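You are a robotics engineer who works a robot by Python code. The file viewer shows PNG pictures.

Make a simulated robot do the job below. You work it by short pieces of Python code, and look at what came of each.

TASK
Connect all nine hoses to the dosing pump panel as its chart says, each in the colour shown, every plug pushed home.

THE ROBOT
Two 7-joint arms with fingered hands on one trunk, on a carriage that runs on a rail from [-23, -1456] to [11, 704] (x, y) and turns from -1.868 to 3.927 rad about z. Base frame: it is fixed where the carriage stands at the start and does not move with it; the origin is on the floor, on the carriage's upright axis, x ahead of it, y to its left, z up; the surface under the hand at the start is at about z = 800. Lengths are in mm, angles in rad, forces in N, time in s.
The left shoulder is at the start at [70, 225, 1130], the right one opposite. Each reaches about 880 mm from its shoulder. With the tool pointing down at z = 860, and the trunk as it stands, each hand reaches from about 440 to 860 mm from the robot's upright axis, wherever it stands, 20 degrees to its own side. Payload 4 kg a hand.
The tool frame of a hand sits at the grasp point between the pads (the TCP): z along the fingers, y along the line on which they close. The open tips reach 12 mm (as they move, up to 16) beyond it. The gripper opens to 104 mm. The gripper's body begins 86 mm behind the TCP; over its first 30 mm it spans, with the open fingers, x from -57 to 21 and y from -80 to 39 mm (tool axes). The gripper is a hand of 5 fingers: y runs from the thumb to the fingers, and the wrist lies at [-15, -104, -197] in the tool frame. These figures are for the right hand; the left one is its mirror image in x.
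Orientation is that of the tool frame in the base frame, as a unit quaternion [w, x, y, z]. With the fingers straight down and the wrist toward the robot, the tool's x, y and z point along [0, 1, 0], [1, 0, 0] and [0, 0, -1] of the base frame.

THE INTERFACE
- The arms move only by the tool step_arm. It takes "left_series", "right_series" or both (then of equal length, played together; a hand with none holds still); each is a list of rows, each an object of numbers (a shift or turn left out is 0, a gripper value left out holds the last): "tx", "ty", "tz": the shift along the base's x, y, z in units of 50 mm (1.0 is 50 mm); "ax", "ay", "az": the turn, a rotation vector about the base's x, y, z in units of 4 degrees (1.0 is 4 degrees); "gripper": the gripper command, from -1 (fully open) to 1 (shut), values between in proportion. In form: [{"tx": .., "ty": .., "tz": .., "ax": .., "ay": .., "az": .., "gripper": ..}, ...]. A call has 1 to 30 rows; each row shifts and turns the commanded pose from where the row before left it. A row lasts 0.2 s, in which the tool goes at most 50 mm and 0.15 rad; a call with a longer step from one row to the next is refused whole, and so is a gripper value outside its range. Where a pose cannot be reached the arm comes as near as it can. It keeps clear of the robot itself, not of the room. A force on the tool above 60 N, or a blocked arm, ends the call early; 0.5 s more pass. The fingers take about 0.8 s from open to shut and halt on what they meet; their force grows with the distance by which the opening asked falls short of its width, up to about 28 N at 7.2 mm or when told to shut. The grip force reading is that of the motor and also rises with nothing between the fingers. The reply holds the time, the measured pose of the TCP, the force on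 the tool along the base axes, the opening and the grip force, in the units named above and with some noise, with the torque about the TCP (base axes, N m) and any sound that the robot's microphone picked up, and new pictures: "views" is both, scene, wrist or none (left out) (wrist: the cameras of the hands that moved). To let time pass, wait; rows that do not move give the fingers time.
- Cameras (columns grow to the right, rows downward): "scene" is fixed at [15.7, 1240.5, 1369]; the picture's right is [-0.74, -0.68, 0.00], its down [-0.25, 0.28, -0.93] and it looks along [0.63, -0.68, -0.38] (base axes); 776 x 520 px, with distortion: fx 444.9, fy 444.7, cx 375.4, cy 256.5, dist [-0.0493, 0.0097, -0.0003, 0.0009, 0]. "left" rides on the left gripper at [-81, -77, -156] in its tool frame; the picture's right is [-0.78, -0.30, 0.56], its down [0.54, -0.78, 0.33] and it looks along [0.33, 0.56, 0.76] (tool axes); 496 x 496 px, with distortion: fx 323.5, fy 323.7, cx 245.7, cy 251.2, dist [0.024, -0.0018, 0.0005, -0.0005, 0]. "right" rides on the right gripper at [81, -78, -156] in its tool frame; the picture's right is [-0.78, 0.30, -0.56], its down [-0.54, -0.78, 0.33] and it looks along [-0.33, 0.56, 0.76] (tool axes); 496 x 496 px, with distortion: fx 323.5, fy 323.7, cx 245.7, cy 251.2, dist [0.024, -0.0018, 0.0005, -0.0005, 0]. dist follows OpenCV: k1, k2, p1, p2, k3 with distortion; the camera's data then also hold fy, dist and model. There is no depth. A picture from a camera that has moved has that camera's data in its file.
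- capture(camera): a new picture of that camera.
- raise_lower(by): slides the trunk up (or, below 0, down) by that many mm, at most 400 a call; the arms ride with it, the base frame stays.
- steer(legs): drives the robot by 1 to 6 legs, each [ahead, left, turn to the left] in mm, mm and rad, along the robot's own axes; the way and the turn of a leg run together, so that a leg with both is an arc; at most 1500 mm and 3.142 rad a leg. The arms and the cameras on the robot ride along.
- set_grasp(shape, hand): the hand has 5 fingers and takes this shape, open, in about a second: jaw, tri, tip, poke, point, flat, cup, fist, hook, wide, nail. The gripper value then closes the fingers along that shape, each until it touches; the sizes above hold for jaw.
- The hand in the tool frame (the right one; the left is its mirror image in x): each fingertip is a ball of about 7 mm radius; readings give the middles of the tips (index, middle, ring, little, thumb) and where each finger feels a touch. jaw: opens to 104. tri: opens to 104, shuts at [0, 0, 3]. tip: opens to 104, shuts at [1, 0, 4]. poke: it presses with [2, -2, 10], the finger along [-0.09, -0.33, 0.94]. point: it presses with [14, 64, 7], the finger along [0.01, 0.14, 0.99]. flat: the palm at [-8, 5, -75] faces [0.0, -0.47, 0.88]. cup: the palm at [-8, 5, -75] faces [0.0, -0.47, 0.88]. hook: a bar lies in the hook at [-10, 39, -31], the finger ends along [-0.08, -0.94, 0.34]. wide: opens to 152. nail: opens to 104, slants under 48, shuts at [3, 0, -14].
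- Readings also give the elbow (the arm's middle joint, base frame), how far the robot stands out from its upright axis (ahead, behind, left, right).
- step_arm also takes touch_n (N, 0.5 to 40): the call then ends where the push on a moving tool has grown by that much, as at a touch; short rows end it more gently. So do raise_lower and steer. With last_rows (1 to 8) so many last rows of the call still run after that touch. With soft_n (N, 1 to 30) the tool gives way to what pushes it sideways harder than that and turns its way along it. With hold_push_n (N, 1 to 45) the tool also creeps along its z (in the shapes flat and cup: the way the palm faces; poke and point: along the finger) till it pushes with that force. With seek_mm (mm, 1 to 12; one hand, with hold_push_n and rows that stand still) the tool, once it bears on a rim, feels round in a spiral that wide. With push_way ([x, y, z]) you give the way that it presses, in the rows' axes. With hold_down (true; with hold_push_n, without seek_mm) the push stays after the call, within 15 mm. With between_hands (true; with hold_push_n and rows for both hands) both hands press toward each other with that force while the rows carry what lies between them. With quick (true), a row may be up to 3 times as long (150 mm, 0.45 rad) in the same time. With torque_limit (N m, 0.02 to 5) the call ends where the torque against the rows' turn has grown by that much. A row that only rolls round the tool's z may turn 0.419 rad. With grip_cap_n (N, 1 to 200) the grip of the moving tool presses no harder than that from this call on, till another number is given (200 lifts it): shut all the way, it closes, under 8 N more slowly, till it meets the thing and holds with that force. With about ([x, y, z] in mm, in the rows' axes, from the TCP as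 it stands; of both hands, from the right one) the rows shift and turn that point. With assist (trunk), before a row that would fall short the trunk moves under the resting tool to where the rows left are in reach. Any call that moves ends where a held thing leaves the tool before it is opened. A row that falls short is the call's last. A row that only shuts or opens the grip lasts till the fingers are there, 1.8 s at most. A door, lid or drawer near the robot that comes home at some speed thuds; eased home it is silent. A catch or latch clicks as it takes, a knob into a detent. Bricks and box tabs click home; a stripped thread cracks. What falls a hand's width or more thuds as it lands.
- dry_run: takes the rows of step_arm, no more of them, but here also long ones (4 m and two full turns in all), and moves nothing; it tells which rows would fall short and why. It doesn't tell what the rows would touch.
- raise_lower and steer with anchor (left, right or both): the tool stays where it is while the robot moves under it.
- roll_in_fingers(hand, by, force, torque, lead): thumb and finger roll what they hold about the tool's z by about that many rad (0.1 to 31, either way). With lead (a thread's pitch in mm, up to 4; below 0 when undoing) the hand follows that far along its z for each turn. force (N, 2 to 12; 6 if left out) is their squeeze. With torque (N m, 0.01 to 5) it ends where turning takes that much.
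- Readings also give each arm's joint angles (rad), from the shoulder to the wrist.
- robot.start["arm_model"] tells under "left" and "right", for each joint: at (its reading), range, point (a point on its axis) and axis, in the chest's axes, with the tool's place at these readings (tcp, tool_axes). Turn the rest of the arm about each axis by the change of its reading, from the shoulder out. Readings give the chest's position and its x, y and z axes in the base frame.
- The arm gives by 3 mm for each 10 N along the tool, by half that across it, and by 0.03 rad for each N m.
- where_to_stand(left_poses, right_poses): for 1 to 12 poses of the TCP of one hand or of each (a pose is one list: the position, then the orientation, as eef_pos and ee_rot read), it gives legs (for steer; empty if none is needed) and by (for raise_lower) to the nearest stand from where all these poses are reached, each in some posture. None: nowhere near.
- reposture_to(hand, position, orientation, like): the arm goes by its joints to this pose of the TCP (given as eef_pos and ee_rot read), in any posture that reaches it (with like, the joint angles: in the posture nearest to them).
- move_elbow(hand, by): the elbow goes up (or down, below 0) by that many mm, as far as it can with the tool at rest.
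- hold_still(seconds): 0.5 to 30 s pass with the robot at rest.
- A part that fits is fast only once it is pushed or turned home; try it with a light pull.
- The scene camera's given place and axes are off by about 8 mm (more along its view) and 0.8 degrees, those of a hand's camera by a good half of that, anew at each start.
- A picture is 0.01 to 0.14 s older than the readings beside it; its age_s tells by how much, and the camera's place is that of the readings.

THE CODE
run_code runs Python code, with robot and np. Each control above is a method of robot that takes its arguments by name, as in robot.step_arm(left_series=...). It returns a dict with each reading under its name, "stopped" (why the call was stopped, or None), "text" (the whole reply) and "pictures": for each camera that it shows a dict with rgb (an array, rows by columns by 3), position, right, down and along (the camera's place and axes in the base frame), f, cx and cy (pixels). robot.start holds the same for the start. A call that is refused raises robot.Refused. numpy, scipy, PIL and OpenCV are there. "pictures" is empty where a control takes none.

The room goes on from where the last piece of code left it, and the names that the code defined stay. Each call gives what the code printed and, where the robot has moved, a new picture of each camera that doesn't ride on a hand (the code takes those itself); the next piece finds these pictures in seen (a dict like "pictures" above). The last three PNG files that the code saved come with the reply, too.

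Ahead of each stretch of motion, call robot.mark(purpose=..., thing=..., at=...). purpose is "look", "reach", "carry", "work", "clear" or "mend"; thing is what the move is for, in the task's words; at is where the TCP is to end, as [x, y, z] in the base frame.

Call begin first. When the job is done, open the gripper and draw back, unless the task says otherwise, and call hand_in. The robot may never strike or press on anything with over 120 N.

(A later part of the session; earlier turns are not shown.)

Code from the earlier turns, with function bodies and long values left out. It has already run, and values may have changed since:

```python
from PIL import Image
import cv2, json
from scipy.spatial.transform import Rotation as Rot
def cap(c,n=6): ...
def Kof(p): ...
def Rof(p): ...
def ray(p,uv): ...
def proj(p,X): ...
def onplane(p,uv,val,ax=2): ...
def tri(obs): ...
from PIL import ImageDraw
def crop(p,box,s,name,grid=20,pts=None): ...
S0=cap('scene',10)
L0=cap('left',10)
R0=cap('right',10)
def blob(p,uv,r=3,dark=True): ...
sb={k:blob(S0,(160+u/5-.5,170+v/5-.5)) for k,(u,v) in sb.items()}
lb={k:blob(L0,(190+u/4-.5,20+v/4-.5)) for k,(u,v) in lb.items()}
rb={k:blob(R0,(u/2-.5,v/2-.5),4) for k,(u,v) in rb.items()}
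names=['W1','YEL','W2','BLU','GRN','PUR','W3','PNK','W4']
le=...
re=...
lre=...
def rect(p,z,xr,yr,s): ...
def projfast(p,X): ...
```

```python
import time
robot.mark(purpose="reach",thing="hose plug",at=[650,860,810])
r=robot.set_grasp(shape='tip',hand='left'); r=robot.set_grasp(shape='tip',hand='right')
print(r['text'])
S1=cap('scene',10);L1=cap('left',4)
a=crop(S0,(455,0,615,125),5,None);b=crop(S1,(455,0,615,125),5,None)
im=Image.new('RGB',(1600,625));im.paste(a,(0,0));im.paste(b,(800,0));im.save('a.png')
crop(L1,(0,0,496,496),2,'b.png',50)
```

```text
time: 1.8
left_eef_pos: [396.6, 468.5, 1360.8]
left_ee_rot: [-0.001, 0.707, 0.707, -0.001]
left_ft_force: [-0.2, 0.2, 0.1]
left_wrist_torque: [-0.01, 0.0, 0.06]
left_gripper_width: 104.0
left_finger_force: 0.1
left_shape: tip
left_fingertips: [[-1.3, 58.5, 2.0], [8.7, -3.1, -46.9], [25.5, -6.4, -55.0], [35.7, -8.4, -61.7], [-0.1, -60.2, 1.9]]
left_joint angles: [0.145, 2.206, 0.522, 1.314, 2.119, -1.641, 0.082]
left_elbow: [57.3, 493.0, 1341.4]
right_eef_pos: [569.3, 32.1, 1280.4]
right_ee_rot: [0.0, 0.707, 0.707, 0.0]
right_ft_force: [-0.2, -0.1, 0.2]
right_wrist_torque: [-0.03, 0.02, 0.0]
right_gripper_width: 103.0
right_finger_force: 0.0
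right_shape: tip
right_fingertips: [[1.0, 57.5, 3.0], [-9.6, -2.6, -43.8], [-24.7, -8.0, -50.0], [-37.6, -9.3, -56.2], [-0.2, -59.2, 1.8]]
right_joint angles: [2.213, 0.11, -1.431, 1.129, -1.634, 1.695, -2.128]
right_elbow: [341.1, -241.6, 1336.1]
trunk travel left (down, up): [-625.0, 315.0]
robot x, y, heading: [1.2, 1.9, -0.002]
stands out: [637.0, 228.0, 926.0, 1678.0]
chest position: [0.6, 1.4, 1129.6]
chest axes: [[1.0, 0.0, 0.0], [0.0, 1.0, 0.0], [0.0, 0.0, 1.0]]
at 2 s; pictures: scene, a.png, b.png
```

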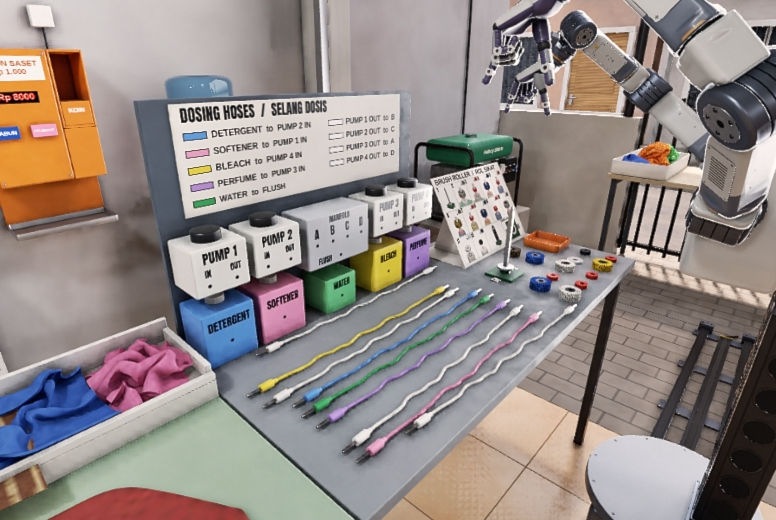

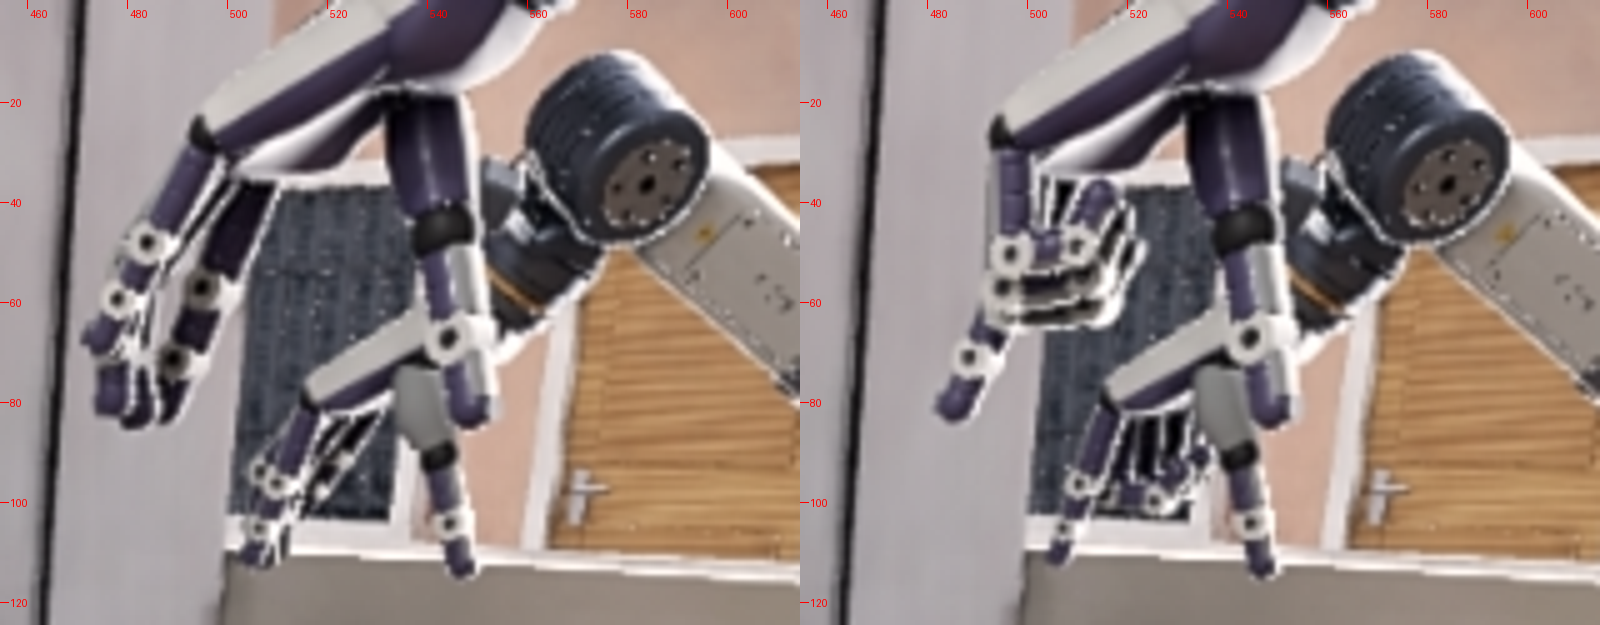

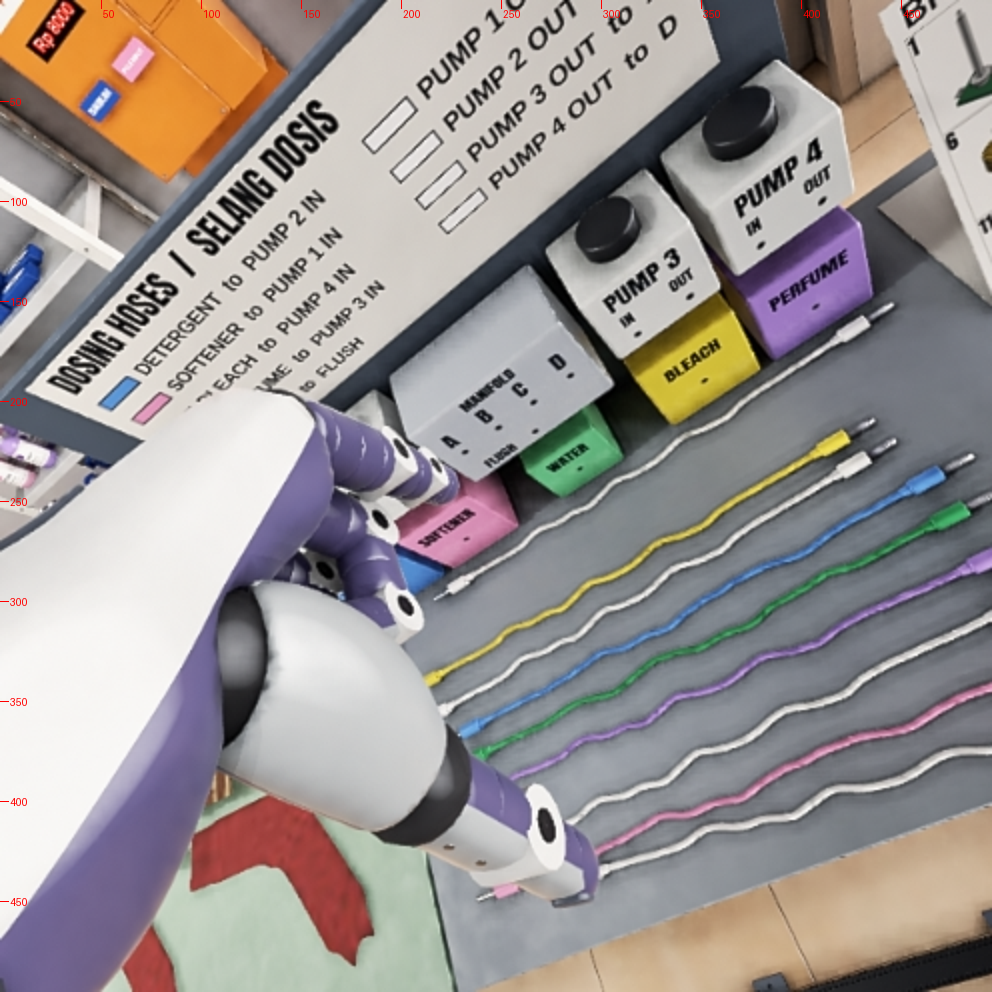

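```python
from scipy.optimize import least_squares
AM=robot.start['arm_model']
def fk(h,q,full=False):
    m=AM[h]; R=np.eye(3); t=np.zeros(3); pts=[]
    for i in range(7):
        a=np.array(m['axis'][i]);a=a/np.linalg.norm(a);p=np.array(m['point'][i])
        pts.append(R@p+t)
        Ri=Rot.from_rotvec(a*(q[i]-m['at'][i])).as_matrix()
        t=R@(p-Ri@p)+t; R=R@Ri
    T=np.array(m['tool_axes']).T; u,s,vt=np.linalg.svd(T)
    return (R@np.array(m['tcp'])+t,R@(u@vt),np.array(pts)) if full else (R@np.array(m['tcp'])+t,R@(u@vt))
def Rz(a): return Rot.from_rotvec([0,0,a]).as_matrix()
def toolR(h,u,a=35,roll=0):
    # u: plug direction (base); a: lean; roll>0: hand leans to its finger side
    u=np.array(u,float);u/=np.linalg.norm(u); up=np.array([0,0,1.]);up=up-u*(up@u);up/=np.linalg.norm(up)
    sg=1 if h=='right' else -1
    up=Rot.from_rotvec(u*np.radians(roll)*sg).apply(up)
    a=np.radians(a); z=np.sin(a)*u-np.cos(a)*up; x=sg*(np.cos(a)*u+np.sin(a)*up); y=np.cross(z,x)
    return np.array([x,y,z]).T
def ik(h,p,R,stand,q0,w=3,elb=None):
    by,hd,cz=stand; C=Rz(hd); c=np.array([5,by,cz]); pc=C.T@(np.array(p)-c); Rc=C.T@R
    rg=np.array(AM[h]['range']); q0=np.clip(q0,rg[:,0]+1e-3,rg[:,1]-1e-3); mid=rg.mean(1);hw=(rg[:,1]-rg[:,0])/2
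    def f(q):
        P,Q=fk(h,q); return np.r_[P-pc,200*Rot.from_matrix(Q@Rc.T).as_rotvec(),w*((q-mid)/hw)**3*0.3]
    s=least_squares(f,q0,bounds=(rg[:,0],rg[:,1]))
    e=np.linalg.norm(s.fun[:6]); pts=fk(h,s.x,True)[2]@C.T+c
    return s.x,e,np.min(np.r_[s.x-rg[:,0],rg[:,1]-s.x]),pts
rng=np.random.default_rng(0)
def allik(h,p,R,stand,n=10):
    rg=np.array(AM[h]['range']);out=[]
    for i in range(n):
        q,e,m,pts=ik(h,p,R,stand,rng.uniform(rg[:,0],rg[:,1]))
        if e<1 and not any(np.abs(q-o[0]).max()<0.15 for o in out): out.append((q,e,m,pts))
    for q,e,m,pts in out: print('   ',q,'m %.2f'%m,'elb',pts[3].round(),'wr',pts[5].round())
    if not out: print('    none')
for st in [(700,0.3,1200),(700,0.6,1200)]:
    print(st)
    print(' R pick W1');allik('right',[735,790,812],toolR('right',[0,1,0]),st)
    print(' R pick pink');allik('right',[390,832,812],toolR('right',[0,1,0]),st)
    for roll in (0,30):
        print(' R ins P1O',roll);allik('right',[758,828,990],toolR('right',[1,0,0],35,roll),st)
        print(' R ins DET',roll);allik('right',[758,859,853],toolR('right',[1,0,0],35,roll),st)
```

```text
(700, 0.3, 1200)
 R pick W1
    [ 1.58 -0.4   2.46  1.2  -0.66 -0.69 -1.16] m 0.00 elb [ 406.  716. 1188.] wr [631. 665. 965.]
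    [ 1.06  0.56 -1.42  1.2  -2.4   0.51 -1.66] m 0.46 elb [ 437.  426. 1057.] wr [631. 665. 965.]
    [ 0.8   0.46 -0.89  1.2   0.66 -0.69  1.11] m 0.86 elb [400. 444. 991.] wr [631. 665. 965.]
 R pick pink
    [ 0.01  0.34 -0.84  2.18 -0.23 -1.2   1.47] m 0.34 elb [184. 416. 874.] wr [286. 707. 965.]
 R ins P1O 0
    [ 1.4  -0.24 -1.2   0.39  0.29 -1.75  2.59] m 0.17 elb [ 418.  694. 1152.] wr [ 633.  932. 1143.]
    [ 1.54 -0.23 -1.91  0.39 -2.1   1.66 -0.43] m 0.17 elb [ 421.  695. 1184.] wr [ 633.  932. 1143.]
 R ins DET 0
    none
 R ins P1O 30
    [ 1.02 -0.33 -0.02  1.    2.56  1.69 -0.83] m 0.08 elb [ 378.  694. 1048.] wr [ 633.  842. 1175.]
    [ 1.65  0.17 -1.82  1.   -1.9   1.4  -0.03] m 0.57 elb [ 472.  568. 1221.] wr [ 633.  842. 1175.]
    [ 1.08 -0.09 -0.48  1.   -0.07 -1.78  2.56] m 0.23 elb [ 419.  634. 1056.] wr [ 633.  842. 1175.]
 R ins DET 30
    [ 0.96 -0.34 -0.01  0.67  2.52  1.36 -0.62] m 0.06 elb [ 365.  696. 1032.] wr [ 633.  873. 1038.]
    [ 1.02 -0.15 -0.6   0.67 -0.06 -1.43  2.72] m 0.25 elb [ 400.  653. 1038.] wr [ 633.  873. 1038.]
(700, 0.6, 1200)
 R pick W1
    [ 0.37  0.73 -0.4   1.49  0.59 -0.78  1.13] m 1.02 elb [406. 435. 965.] wr [631. 665. 965.]
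    [ 0.59  0.93 -0.84  1.49 -2.54  0.63 -1.67] m 0.32 elb [ 446.  410. 1028.] wr [631. 665. 965.]
 R pick pink
    [-0.28  0.44 -0.57  2.34 -0.34 -1.18  1.58] m 0.18 elb [209. 403. 895.] wr [286. 707. 965.]
    [-0.17  0.57 -0.7   2.34  2.8   1.24 -1.39] m 0.06 elb [259. 392. 908.] wr [286. 707. 965.]
 R ins P1O 0
    [ 1.74  0.35 -2.12  1.09 -1.88  1.74 -0.07] m 0.27 elb [ 513.  653. 1244.] wr [ 633.  932. 1143.]
    [ 0.95 -0.19  0.11  1.09 -1.11 -1.82  2.04] m 0.19 elb [ 389.  764. 1020.] wr [ 633.  932. 1143.]
    [ 0.95 -0.23  0.18  1.09  1.95  1.78 -1.12] m 0.17 elb [ 381.  774. 1024.] wr [ 633.  932. 1143.]
 R ins DET 0
    [ 1.48 -0.4   2.3   0.7  -0.    1.08 -0.41] m 0.00 elb [ 384.  831. 1158.] wr [ 633.  963. 1006.]
    [ 0.92 -0.21  0.16  0.7   2.03  1.6  -0.74] m 0.20 elb [ 381.  765. 1013.] wr [ 633.  963. 1006.]
    [ 1.39  0.17 -1.99  0.7  -2.07  1.61 -0.09] m 0.39 elb [ 486.  708. 1133.] wr [ 633.  963. 1006.]
 R ins P1O 30
    [ 0.86 -0.14  0.21  1.41 -0.69 -1.82  2.12] m 0.19 elb [387. 742. 995.] wr [ 633.  842. 1175.]
    [ 0.89 -0.24  0.34  1.41  2.32  1.74 -1.1 ] m 0.17 elb [ 371.  766. 1005.] wr [ 633.  842. 1175.]
 R ins DET 30
    [ 0.71 -0.06  0.05  1.19 -0.51 -1.58  2.42] m 0.34 elb [373. 703. 955.] wr [ 633.  873. 1038.]
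    [ 1.47  0.52 -1.91  1.19  1.09 -1.27 -2.91] m 0.09 elb [ 525.  597. 1161.] wr [ 633.  873. 1038.]
    [ 1.42  0.53 -1.83  1.19 -2.1   1.31  0.21] m 0.70 elb [ 524.  593. 1150.] wr [ 633.  873. 1038.]
    [ 0.73 -0.19  0.26  1.19  2.44  1.5  -0.84] m 0.21 elb [352. 737. 963.] wr [ 633.  873. 1038.]
at 2 s; pictures: none, as the robot has not moved
```

```python
from scipy.spatial.transform import Slerp
ST={'r':r}
def q2R(q): return Rot.from_quat([q[1],q[2],q[3],q[0]]).as_matrix()
def R2q(R):
    q=Rot.from_matrix(R).as_quat(); return [float(q[3]),float(q[0]),float(q[1]),float(q[2])]
def pose(h,r=None):
    r=r or ST['r']; return np.array(r[h+'_eef_pos'],float),q2R(r[h+'_ee_rot'])
def gv(w): return float(np.clip(1-2*w/104,-1,1))
def cap(c,n=6):
    ims=[];ps=[];rs=[]
    for i in range(n):
        r=robot.capture(camera=c); p=r['pictures'][c]; ims.append(p['rgb'].astype(np.float32)); ps.append(p); rs.append(r)
    q=dict(ps[-1]); q['f32']=np.mean(ims,0); q['rgb']=np.clip(q['f32']+.5,0,255).astype(np.uint8); q['cam']=c
    for k in ['position','right','down','along']: q[k]=np.mean([p[k] for p in ps],0)
    for h in ('left','right'):
        q[h+'_p']=np.mean([r[h+'_eef_pos'] for r in rs],0)
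        q[h+'_R']=Rot.from_matrix([q2R(r[h+'_ee_rot']) for r in rs]).mean().as_matrix()
        q[h+'_tips']=np.mean([r[h+'_fingertips'] for r in rs],0)
    q['r']=r; ST['r']=r
    return q
S0['cam']='scene';L0['cam']='left';R0['cam']='right'
def path(p0,R0_,wps,v=40,w=0.13,n=None,rnd=35):
    Ps=[p0]+[np.array(x[0],float) for x in wps]; Rs=[R0_]
    for x in wps: Rs.append(Rs[-1] if x[1] is None else x[1])
    d=[max(np.linalg.norm(Ps[i+1]-Ps[i])/v,Rot.from_matrix(Rs[i+1]@Rs[i].T).magnitude()/w,1e-3) for i in range(len(wps))]
    t=np.r_[0,np.cumsum(d)]; sl=Slerp(t,Rot.from_matrix(Rs)); Ps=np.array(Ps)
    N=n or int(np.ceil(t[-1]+(1.5 if t[-1]>2 else 0)))
    wt=np.ones(N)
    if N>=4: wt[0]=.5;wt[-1]=.35;wt[-2]=.7
    s=np.r_[0,np.cumsum(wt)]/wt.sum()*t[-1]; s[-1]=t[-1]
    out=[]
    for si in s:
        hw=min(rnd/v,si,t[-1]-si); ss=np.clip(si+np.linspace(-hw,hw,9),0,t[-1])
        out.append((np.array([np.interp(ss,t,Ps[:,k]).mean() for k in range(3)]),sl(ss).mean().as_matrix()))
    return out
def torows(pl,g=None):
    rows=[]
    for i in range(1,len(pl)):
        d=(pl[i][0]-pl[i-1][0])/50; a=np.degrees(Rot.from_matrix(pl[i][1]@pl[i-1][1].T).as_rotvec())/4
        rows.append(dict(tx=float(d[0]),ty=float(d[1]),tz=float(d[2]),ax=float(a[0]),ay=float(a[1]),az=float(a[2])))
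    if g is not None: rows[0]['gripper']=gv(g)
    return rows
def plan(moves,v=40,w=0.13,g={},rnd=35):
    N=max(len(path(*pose(h),wp,v,w))-1 for h,wp in moves.items())
    return {h+'_series':torows(path(*pose(h),wp,v,w,n=N,rnd=rnd),g.get(h)) for h,wp in moves.items()}
def show(r,hs=('left','right')):
    if r.get('stopped'): print('STOPPED:',r['stopped'])
    for h in hs:
        print(h,np.array(r[h+'_eef_pos']),'F',np.array(r[h+'_ft_force']),'w',r[h+'_gripper_width'],'gf',r[h+'_finger_force'],'q',np.array(r[h+'_joint angles']),'elb',np.array(r[h+'_elbow']).round())
    known=('time','left_','right_','trunk travel','robot x','stands out','chest ')
    for l in r['text'].split('\n'):
        if not l.startswith(known) or 'touch' in l: print('  |',l)
def dry(moves,**k):
    a=plan(moves,**k); n=len(list(a.values())[0]); 
    if n>30: a=plan(moves,v=80,w=0.26); print('(coarse)')
    print(n,'rows:',robot.dry_run(**a)['text'][:700])
def go(moves,v=40,w=0.13,g={},rnd=35,quiet=False,**kw):
    a=plan(moves,v,w,g,rnd); n=len(list(a.values())[0])
    for i in range(0,n,30):
        r=robot.step_arm(**{k:x[i:i+30] for k,x in a.items()},**kw); ST['r']=r
        if r['stopped']: break
    if not quiet:
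        show(r,moves.keys())
        for h,wp in moves.items():
            p,R=pose(h); Rt=[x[1] for x in wp if x[1] is not None]
            print('  err',p-np.array(wp[-1][0]),np.degrees(Rot.from_matrix(R@Rt[-1].T).magnitude()).round(2) if Rt else '')
    return r
def drive(y,hd=0.0,**kw):
    x0,y0,h0=ST['r']['robot x, y, heading']
    n=1 if abs(hd-h0)<0.02 else 4
    legs=[]
    # legs along the rail, in the robot's own axes
    xr=1.2+(y-1.9)*34/2160
    if n==1:
        d=Rz(h0).T@np.array([xr-x0,y-y0,0]); legs=[[float(d[0]),float(d[1]),float(hd-h0)]]
    else:
        dh=hd-h0; d=Rz(h0+dh/2).T@np.array([xr-x0,y-y0,0])*(dh/2)/np.sin(dh/2); legs=[[float(d[0]),float(d[1]),float(dh)]]
    r=robot.steer(legs=legs,**kw); ST['r']=r; print(legs,r['robot x, y, heading']); show(r,()); return r
for st in [(250,0,1200),(330,0,1200)]:
    print(st)
    print(' L pick W1');allik('left',[735,213,812],toolR('left',[0,-1,0]),st)
    print(' L ins B');allik('left',[758,569,997],toolR('left',[1,0,0],35,25),st)
print(robot.dry_run(**plan({'left':[([500,100,1000],toolR('left',[0,-1,0]))]}))['text'])
```

```text
(250, 0, 1200)
 L pick W1
    [ 1.52 -0.   -2.56  0.84  0.87  0.06  2.27] m 0.00 elb [ 414.  463. 1166.] wr [631. 338. 965.]
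    [ 1.02  0.16 -1.19  0.84  1.01 -0.55  0.82] m 0.56 elb [ 367.  510. 1029.] wr [631. 338. 965.]
    [ 1.2   0.18 -1.65  0.84 -1.87  0.37 -2.14] m 0.59 elb [ 390.  518. 1078.] wr [631. 338. 965.]
 L ins B
    [ 1.61  0.71 -1.7   1.23 -2.02  1.23 -0.61] m 0.78 elb [ 346.  681. 1207.] wr [ 633.  539. 1180.]
    [ 1.2   0.62 -0.94  1.23  0.68 -1.5   2.31] m 0.50 elb [ 345.  660. 1106.] wr [ 633.  539. 1180.]
    [ 1.03 -0.21  0.55  1.23  2.46  1.5  -1.74] m 0.19 elb [ 371.  415. 1042.] wr [ 633.  539. 1180.]
(330, 0, 1200)
 L pick W1
    [ 1.2  -0.05 -1.65  0.62 -1.87  0.38 -2.13] m 0.35 elb [ 390.  519. 1074.] wr [631. 338. 965.]
    [ 1.09 -0.06 -1.3   0.62  1.03 -0.48  0.9 ] m 0.35 elb [ 377.  517. 1048.] wr [631. 338. 965.]
 L ins B
    [ 1.64  0.57 -1.76  1.25 -2.01  1.27 -0.46] m 0.73 elb [ 372.  722. 1217.] wr [ 633.  539. 1180.]
    [ 2.03 -0.4   2.55  1.25  0.72  0.5  -1.6 ] m 0.00 elb [ 367.  432. 1325.] wr [ 633.  539. 1180.]
    [ 1.16  0.46 -0.88  1.25  0.55 -1.61  2.38] m 0.39 elb [ 366.  692. 1088.] wr [ 633.  539. 1180.]
every row is in reach
left fingertips at the last pose, as now bent (base frame): [[557.0, 98.0, 999.0], [496.0, 134.0, 1034.0], [492.0, 152.0, 1031.0], [491.0, 165.0, 1030.0], [439.0, 99.0, 999.0]]
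at 2 s; pictures: scene
```

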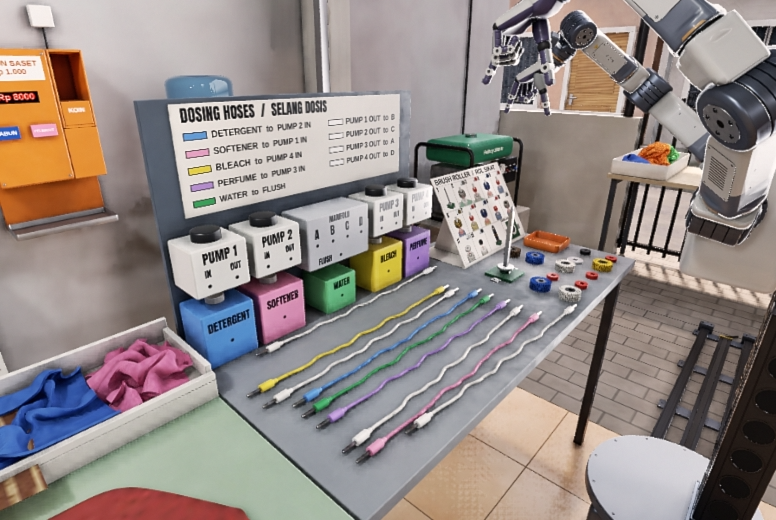

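```python
robot.mark(purpose="reach",thing="white hose at the tanks, right plug",at=[735,213,812])
r=drive(260)
r=robot.raise_lower(by=70); ST['r']=r; show(r); print(r['chest position'])
L1=cap('left',8);R1=cap('right',8)
crop(L1,(0,0,496,496),2,'a.png',50);crop(R1,(0,0,496,496),2,'b.png',50)
RpL=toolR('left',[0,-1,0]);RpR=toolR('right',[0,1,0])
dry({'left':[([520,400,1080],RpL)],'right':[([470,20,1200],RpR)]})
```

```text
[[3.5464774039507887, 258.10760916512555, 0.002]] [5.8, 256.8, -0.0]
left [ 402.5  723.  1429.9] F [-0.3  0.5  0.3] w 104.0 gf 0.0 q [ 0.14  2.2   0.52  1.32  2.12 -1.64  0.08] elb [  64.  750. 1410.]
right [ 575.4  286.2 1349.3] F [ 0.2  0.5 -0.1] w 103.9 gf 0.1 q [ 2.21  0.11 -1.44  1.13 -1.63  1.69 -2.13] elb [ 344.   12. 1406.]
[4.2, 255.8, 1201.2]
Traceback (most recent call last):
  File "code8", line 5, in <module>
    L1=cap('left',8);R1=cap('right',8)
  File "code7", line 17, in cap
    q[h+'_p']=np.mean([r[h+'_eef_pos'] for r in rs],0)
                       ~^^^^^^^^^^^^^^
KeyError: 'left_eef_pos'
at 6 s; pictures: scene
```

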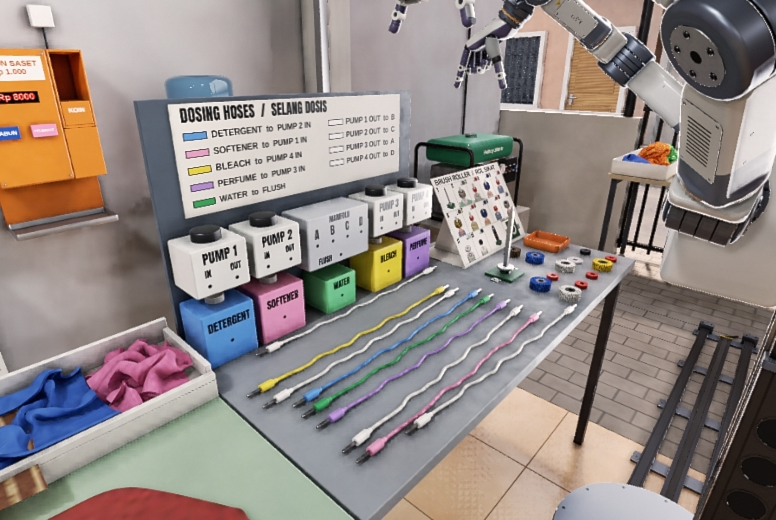

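```python
x=robot.capture(camera='left'); print(x.keys(),x['text'])
def cap(c,n=6):
    ims=[];ps=[]
    for i in range(n):
        p=robot.capture(camera=c)['pictures'][c]; ims.append(p['rgb'].astype(np.float32)); ps.append(p)
    q=dict(ps[-1]); q['f32']=np.mean(ims,0); q['rgb']=np.clip(q['f32']+.5,0,255).astype(np.uint8); q['cam']=c
    for k in ['position','right','down','along']: q[k]=np.mean([p[k] for p in ps],0)
    q['sd']=np.std([p['position'] for p in ps],0); q['r']=ST['r']
    return q
L1=cap('left',8);R1=cap('right',8)
for h,p,r_ in (('left',L0,robot.start),('left',L1,ST['r']),('right',R0,robot.start),('right',R1,ST['r'])):
    P_,R_=pose(h,r_); print(h,R_.T@(p['position']-P_),(Rof(p)@R_).round(4).tolist(),p.get('sd'))
print(ST['r']['left_ee_rot'])
crop(L1,(0,0,496,496),2,'a.png',50);crop(R1,(0,0,496,496),2,'b.png',50)
RpL=toolR('left',[0,-1,0]);RpR=toolR('right',[0,1,0])
dry({'left':[([520,400,1080],RpL)],'right':[([470,20,1200],RpR)]})
```

```text
dict_keys(['stopped', 'text', 'taken', 'pictures']) taken
left [ -83.5   -78.84 -154.28] [[-0.7753, -0.297, 0.5575], [0.5366, -0.7752, 0.3334], [0.3331, 0.5576, 0.7603]] None
left [ -82.15  -77.67 -154.87] [[-0.7747, -0.2956, 0.5589], [0.5355, -0.7768, 0.3315], [0.3362, 0.5561, 0.7601]] [0. 0. 0.]
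right [  79.9  -76.2 -156.3] [[-0.7752, 0.2965, -0.5578], [-0.5359, -0.7763, 0.332], [-0.3346, 0.5563, 0.7607]] None
right [  80.3   -78.45 -156.68] [[-0.7757, 0.2949, -0.558], [-0.535, -0.7762, 0.3335], [-0.3347, 0.5573, 0.7599]] [0. 0. 0.]
[0.0, 0.709, 0.706, -0.001]
14 rows: every row is in reach
left fingertips at the last pose, as now bent (base frame): [[578.0, 398.0, 1080.0], [517.0, 434.0, 1114.0], [513.0, 452.0, 1111.0], [512.0, 465.0, 1111.0], [460.0, 399.0, 1079.0]]
right fingertips at the last pose, as now bent (base frame): [[527.0, 21.0, 1200.0], [466.0, -15.0, 1234.0], [462.0, -32.0, 1232.0], [461.0, -46.0, 1230.0], [409.0, 21.0, 1199.0]]
at 6 s; pictures: scene, a.png, b.png
```

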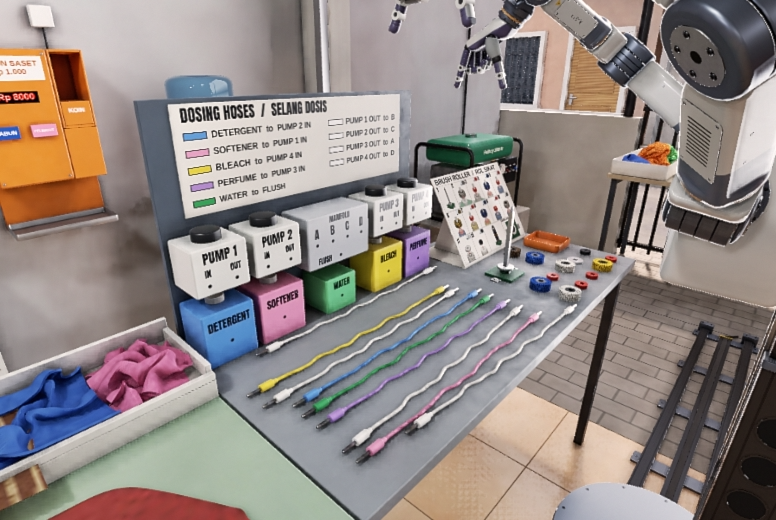

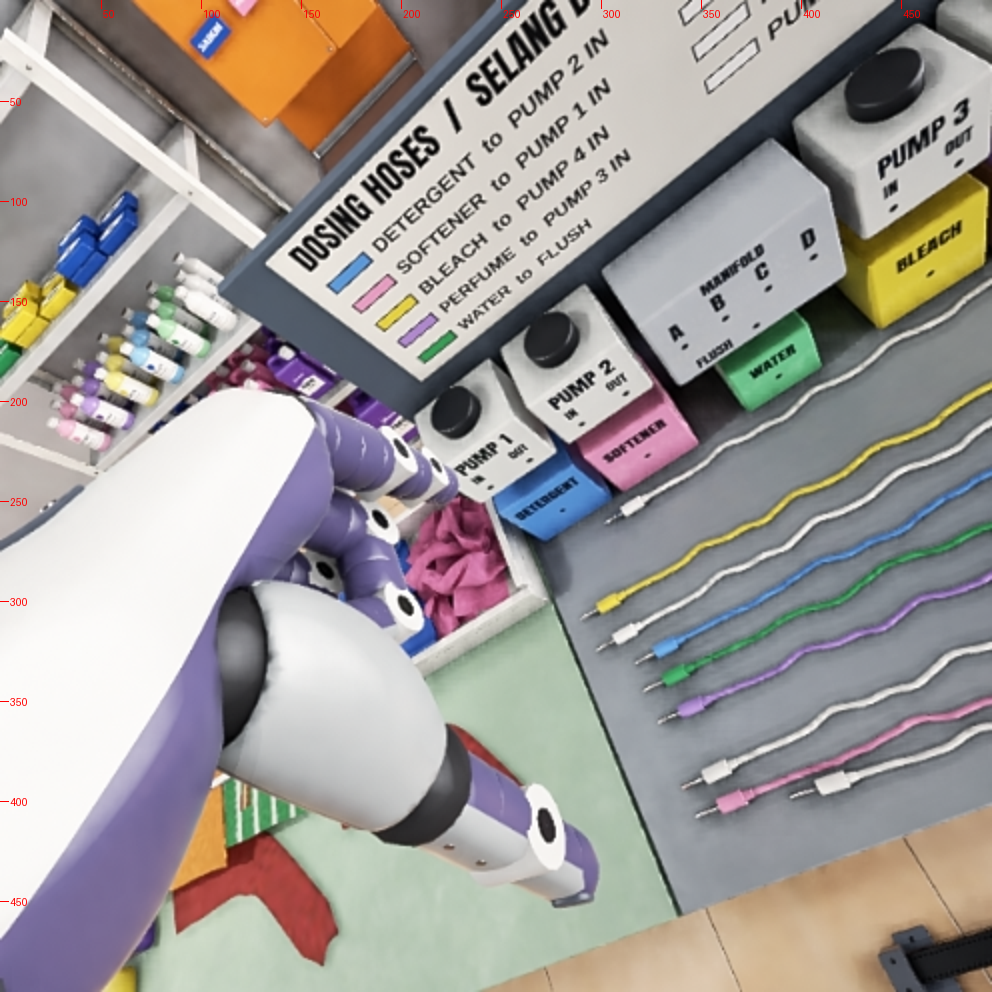

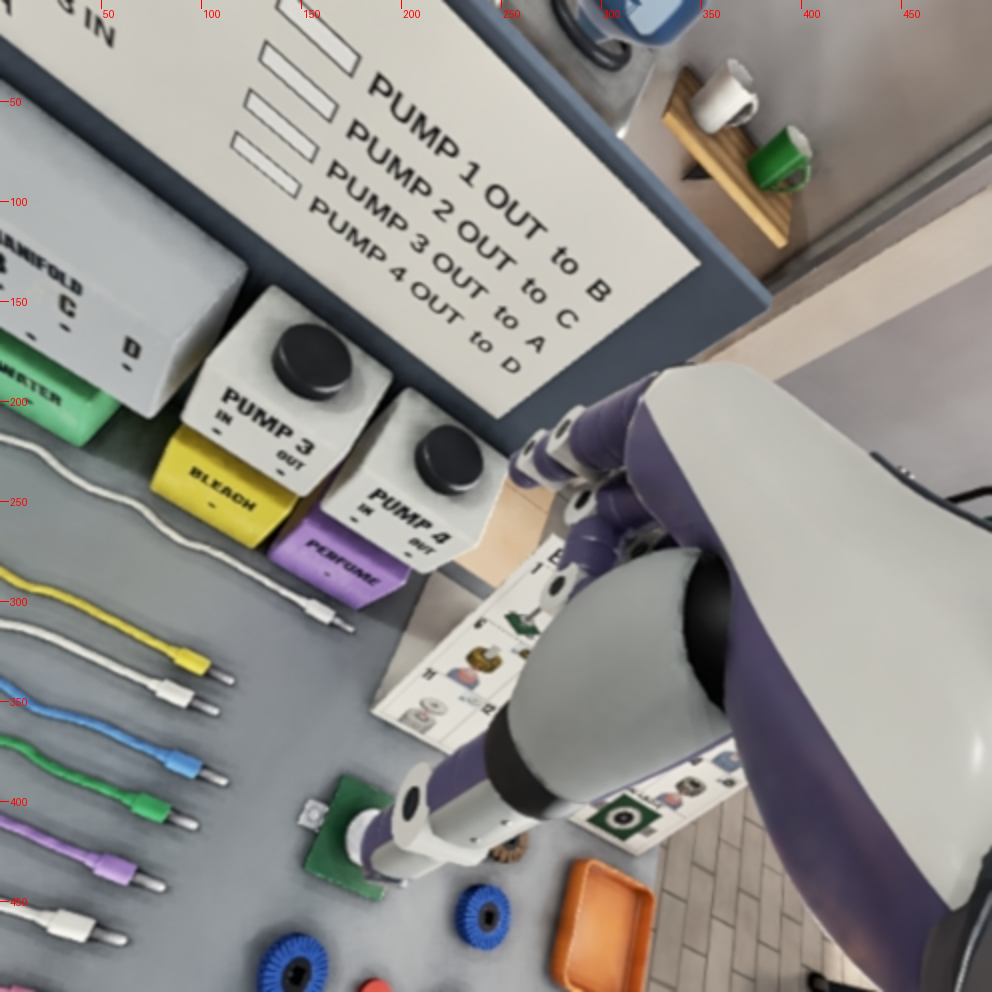

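```python
SOCK={k:tri([(S0,sb[k]),(L0,lb[k])])[0]+np.array([6,-2,-6]) for k in lb}
for k in ['P1I','P1O','P2I','P2O']: SOCK[k]=onplane(S0,sb[k],773,0)+np.array([6,-2,-6])
HE={'left':(np.array([-81,-77,-156.]),Rot.from_matrix([[-0.7753,-0.297,0.5575],[0.5366,-0.7752,0.3334],[0.3331,0.5576,0.7603]]).as_matrix()),
    'right':(np.array([81,-78,-156.]),Rot.from_matrix([[-0.7752,0.2965,-0.5578],[-0.5359,-0.7763,0.332],[-0.3346,0.5563,0.7607]]).as_matrix()),
    'scene':(np.array(S0['position']),Rof(S0))}
CAL={k:np.zeros(6) for k in HE}
def campose(c,tp=None,cal=None,dv=None):
    cal=CAL[c] if cal is None else cal
    t,Rc=HE[c]; t=t+cal[:3]; Rc=Rot.from_rotvec(cal[3:]/1000).as_matrix()@Rc
    if c=='scene': return t,Rc
    P_,R_=tp
    if dv is not None: P_=P_+dv[:3]; R_=Rot.from_rotvec(dv[3:]/1000).as_matrix()@R_
    return P_+R_@t,Rc@R_.T
def fix(p):
    c=p['cam']
    if c!='scene' and 'tp' not in p: p['tp']=pose(c,p['r'])
    t,Rc=campose(c,p.get('tp'),None,p.get('dv'))
    p['position']=t;p['right'],p['down'],p['along']=Rc
    return p
L0['r']=robot.start;R0['r']=robot.start
for p in (S0,L0,R0,L1,R1): fix(p)
robot.mark(purpose="reach",thing="white hose at the tanks, right plug",at=[735,213,812])
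r=go({'left':[([520,420,1080],RpL)],'right':[([470,20,1200],RpR)]},g={'left':70})
L2=fix(cap('left',8));R2=fix(cap('right',8))
pts=np.array(list(SOCK.values()))
crop(L2,(0,0,496,496),2,'a.png',50,proj(L2,pts));crop(R2,(0,0,496,496),2,'b.png',50,proj(R2,pts))
print(r['left_fingertips'])
```

```text
left [ 521.6  420.2 1078.3] F [-0.3 -0.4 -0.7] w 69.8 gf 0.1 q [-0.54  2.27  0.38  2.15  1.46 -0.23  1.46] elb [ 211.  735. 1384.]
right [ 467.7   21.  1201.8] F [-0.2  0.8  0. ] w 103.9 gf 0.0 q [ 1.72  1.39 -1.2   2.13 -1.39  1.14 -2.12] elb [ 148. -300. 1218.]
  | left joints allow a turn about the tool's z of: [0.0, -2.443]
  | right joints allow a turn about the tool's z of: [5.585, -0.524]
  err [ 1.6  0.2 -1.7] 0.12
  err [-2.3  1.   1.8] 0.45
[[-1.2, 41.8, 4.3], [8.7, -3.1, -46.9], [25.5, -6.4, -55.0], [36.5, -8.0, -60.8], [0.0, -42.9, 3.1]]
at 9 s; pictures: scene, a.png, b.png
```

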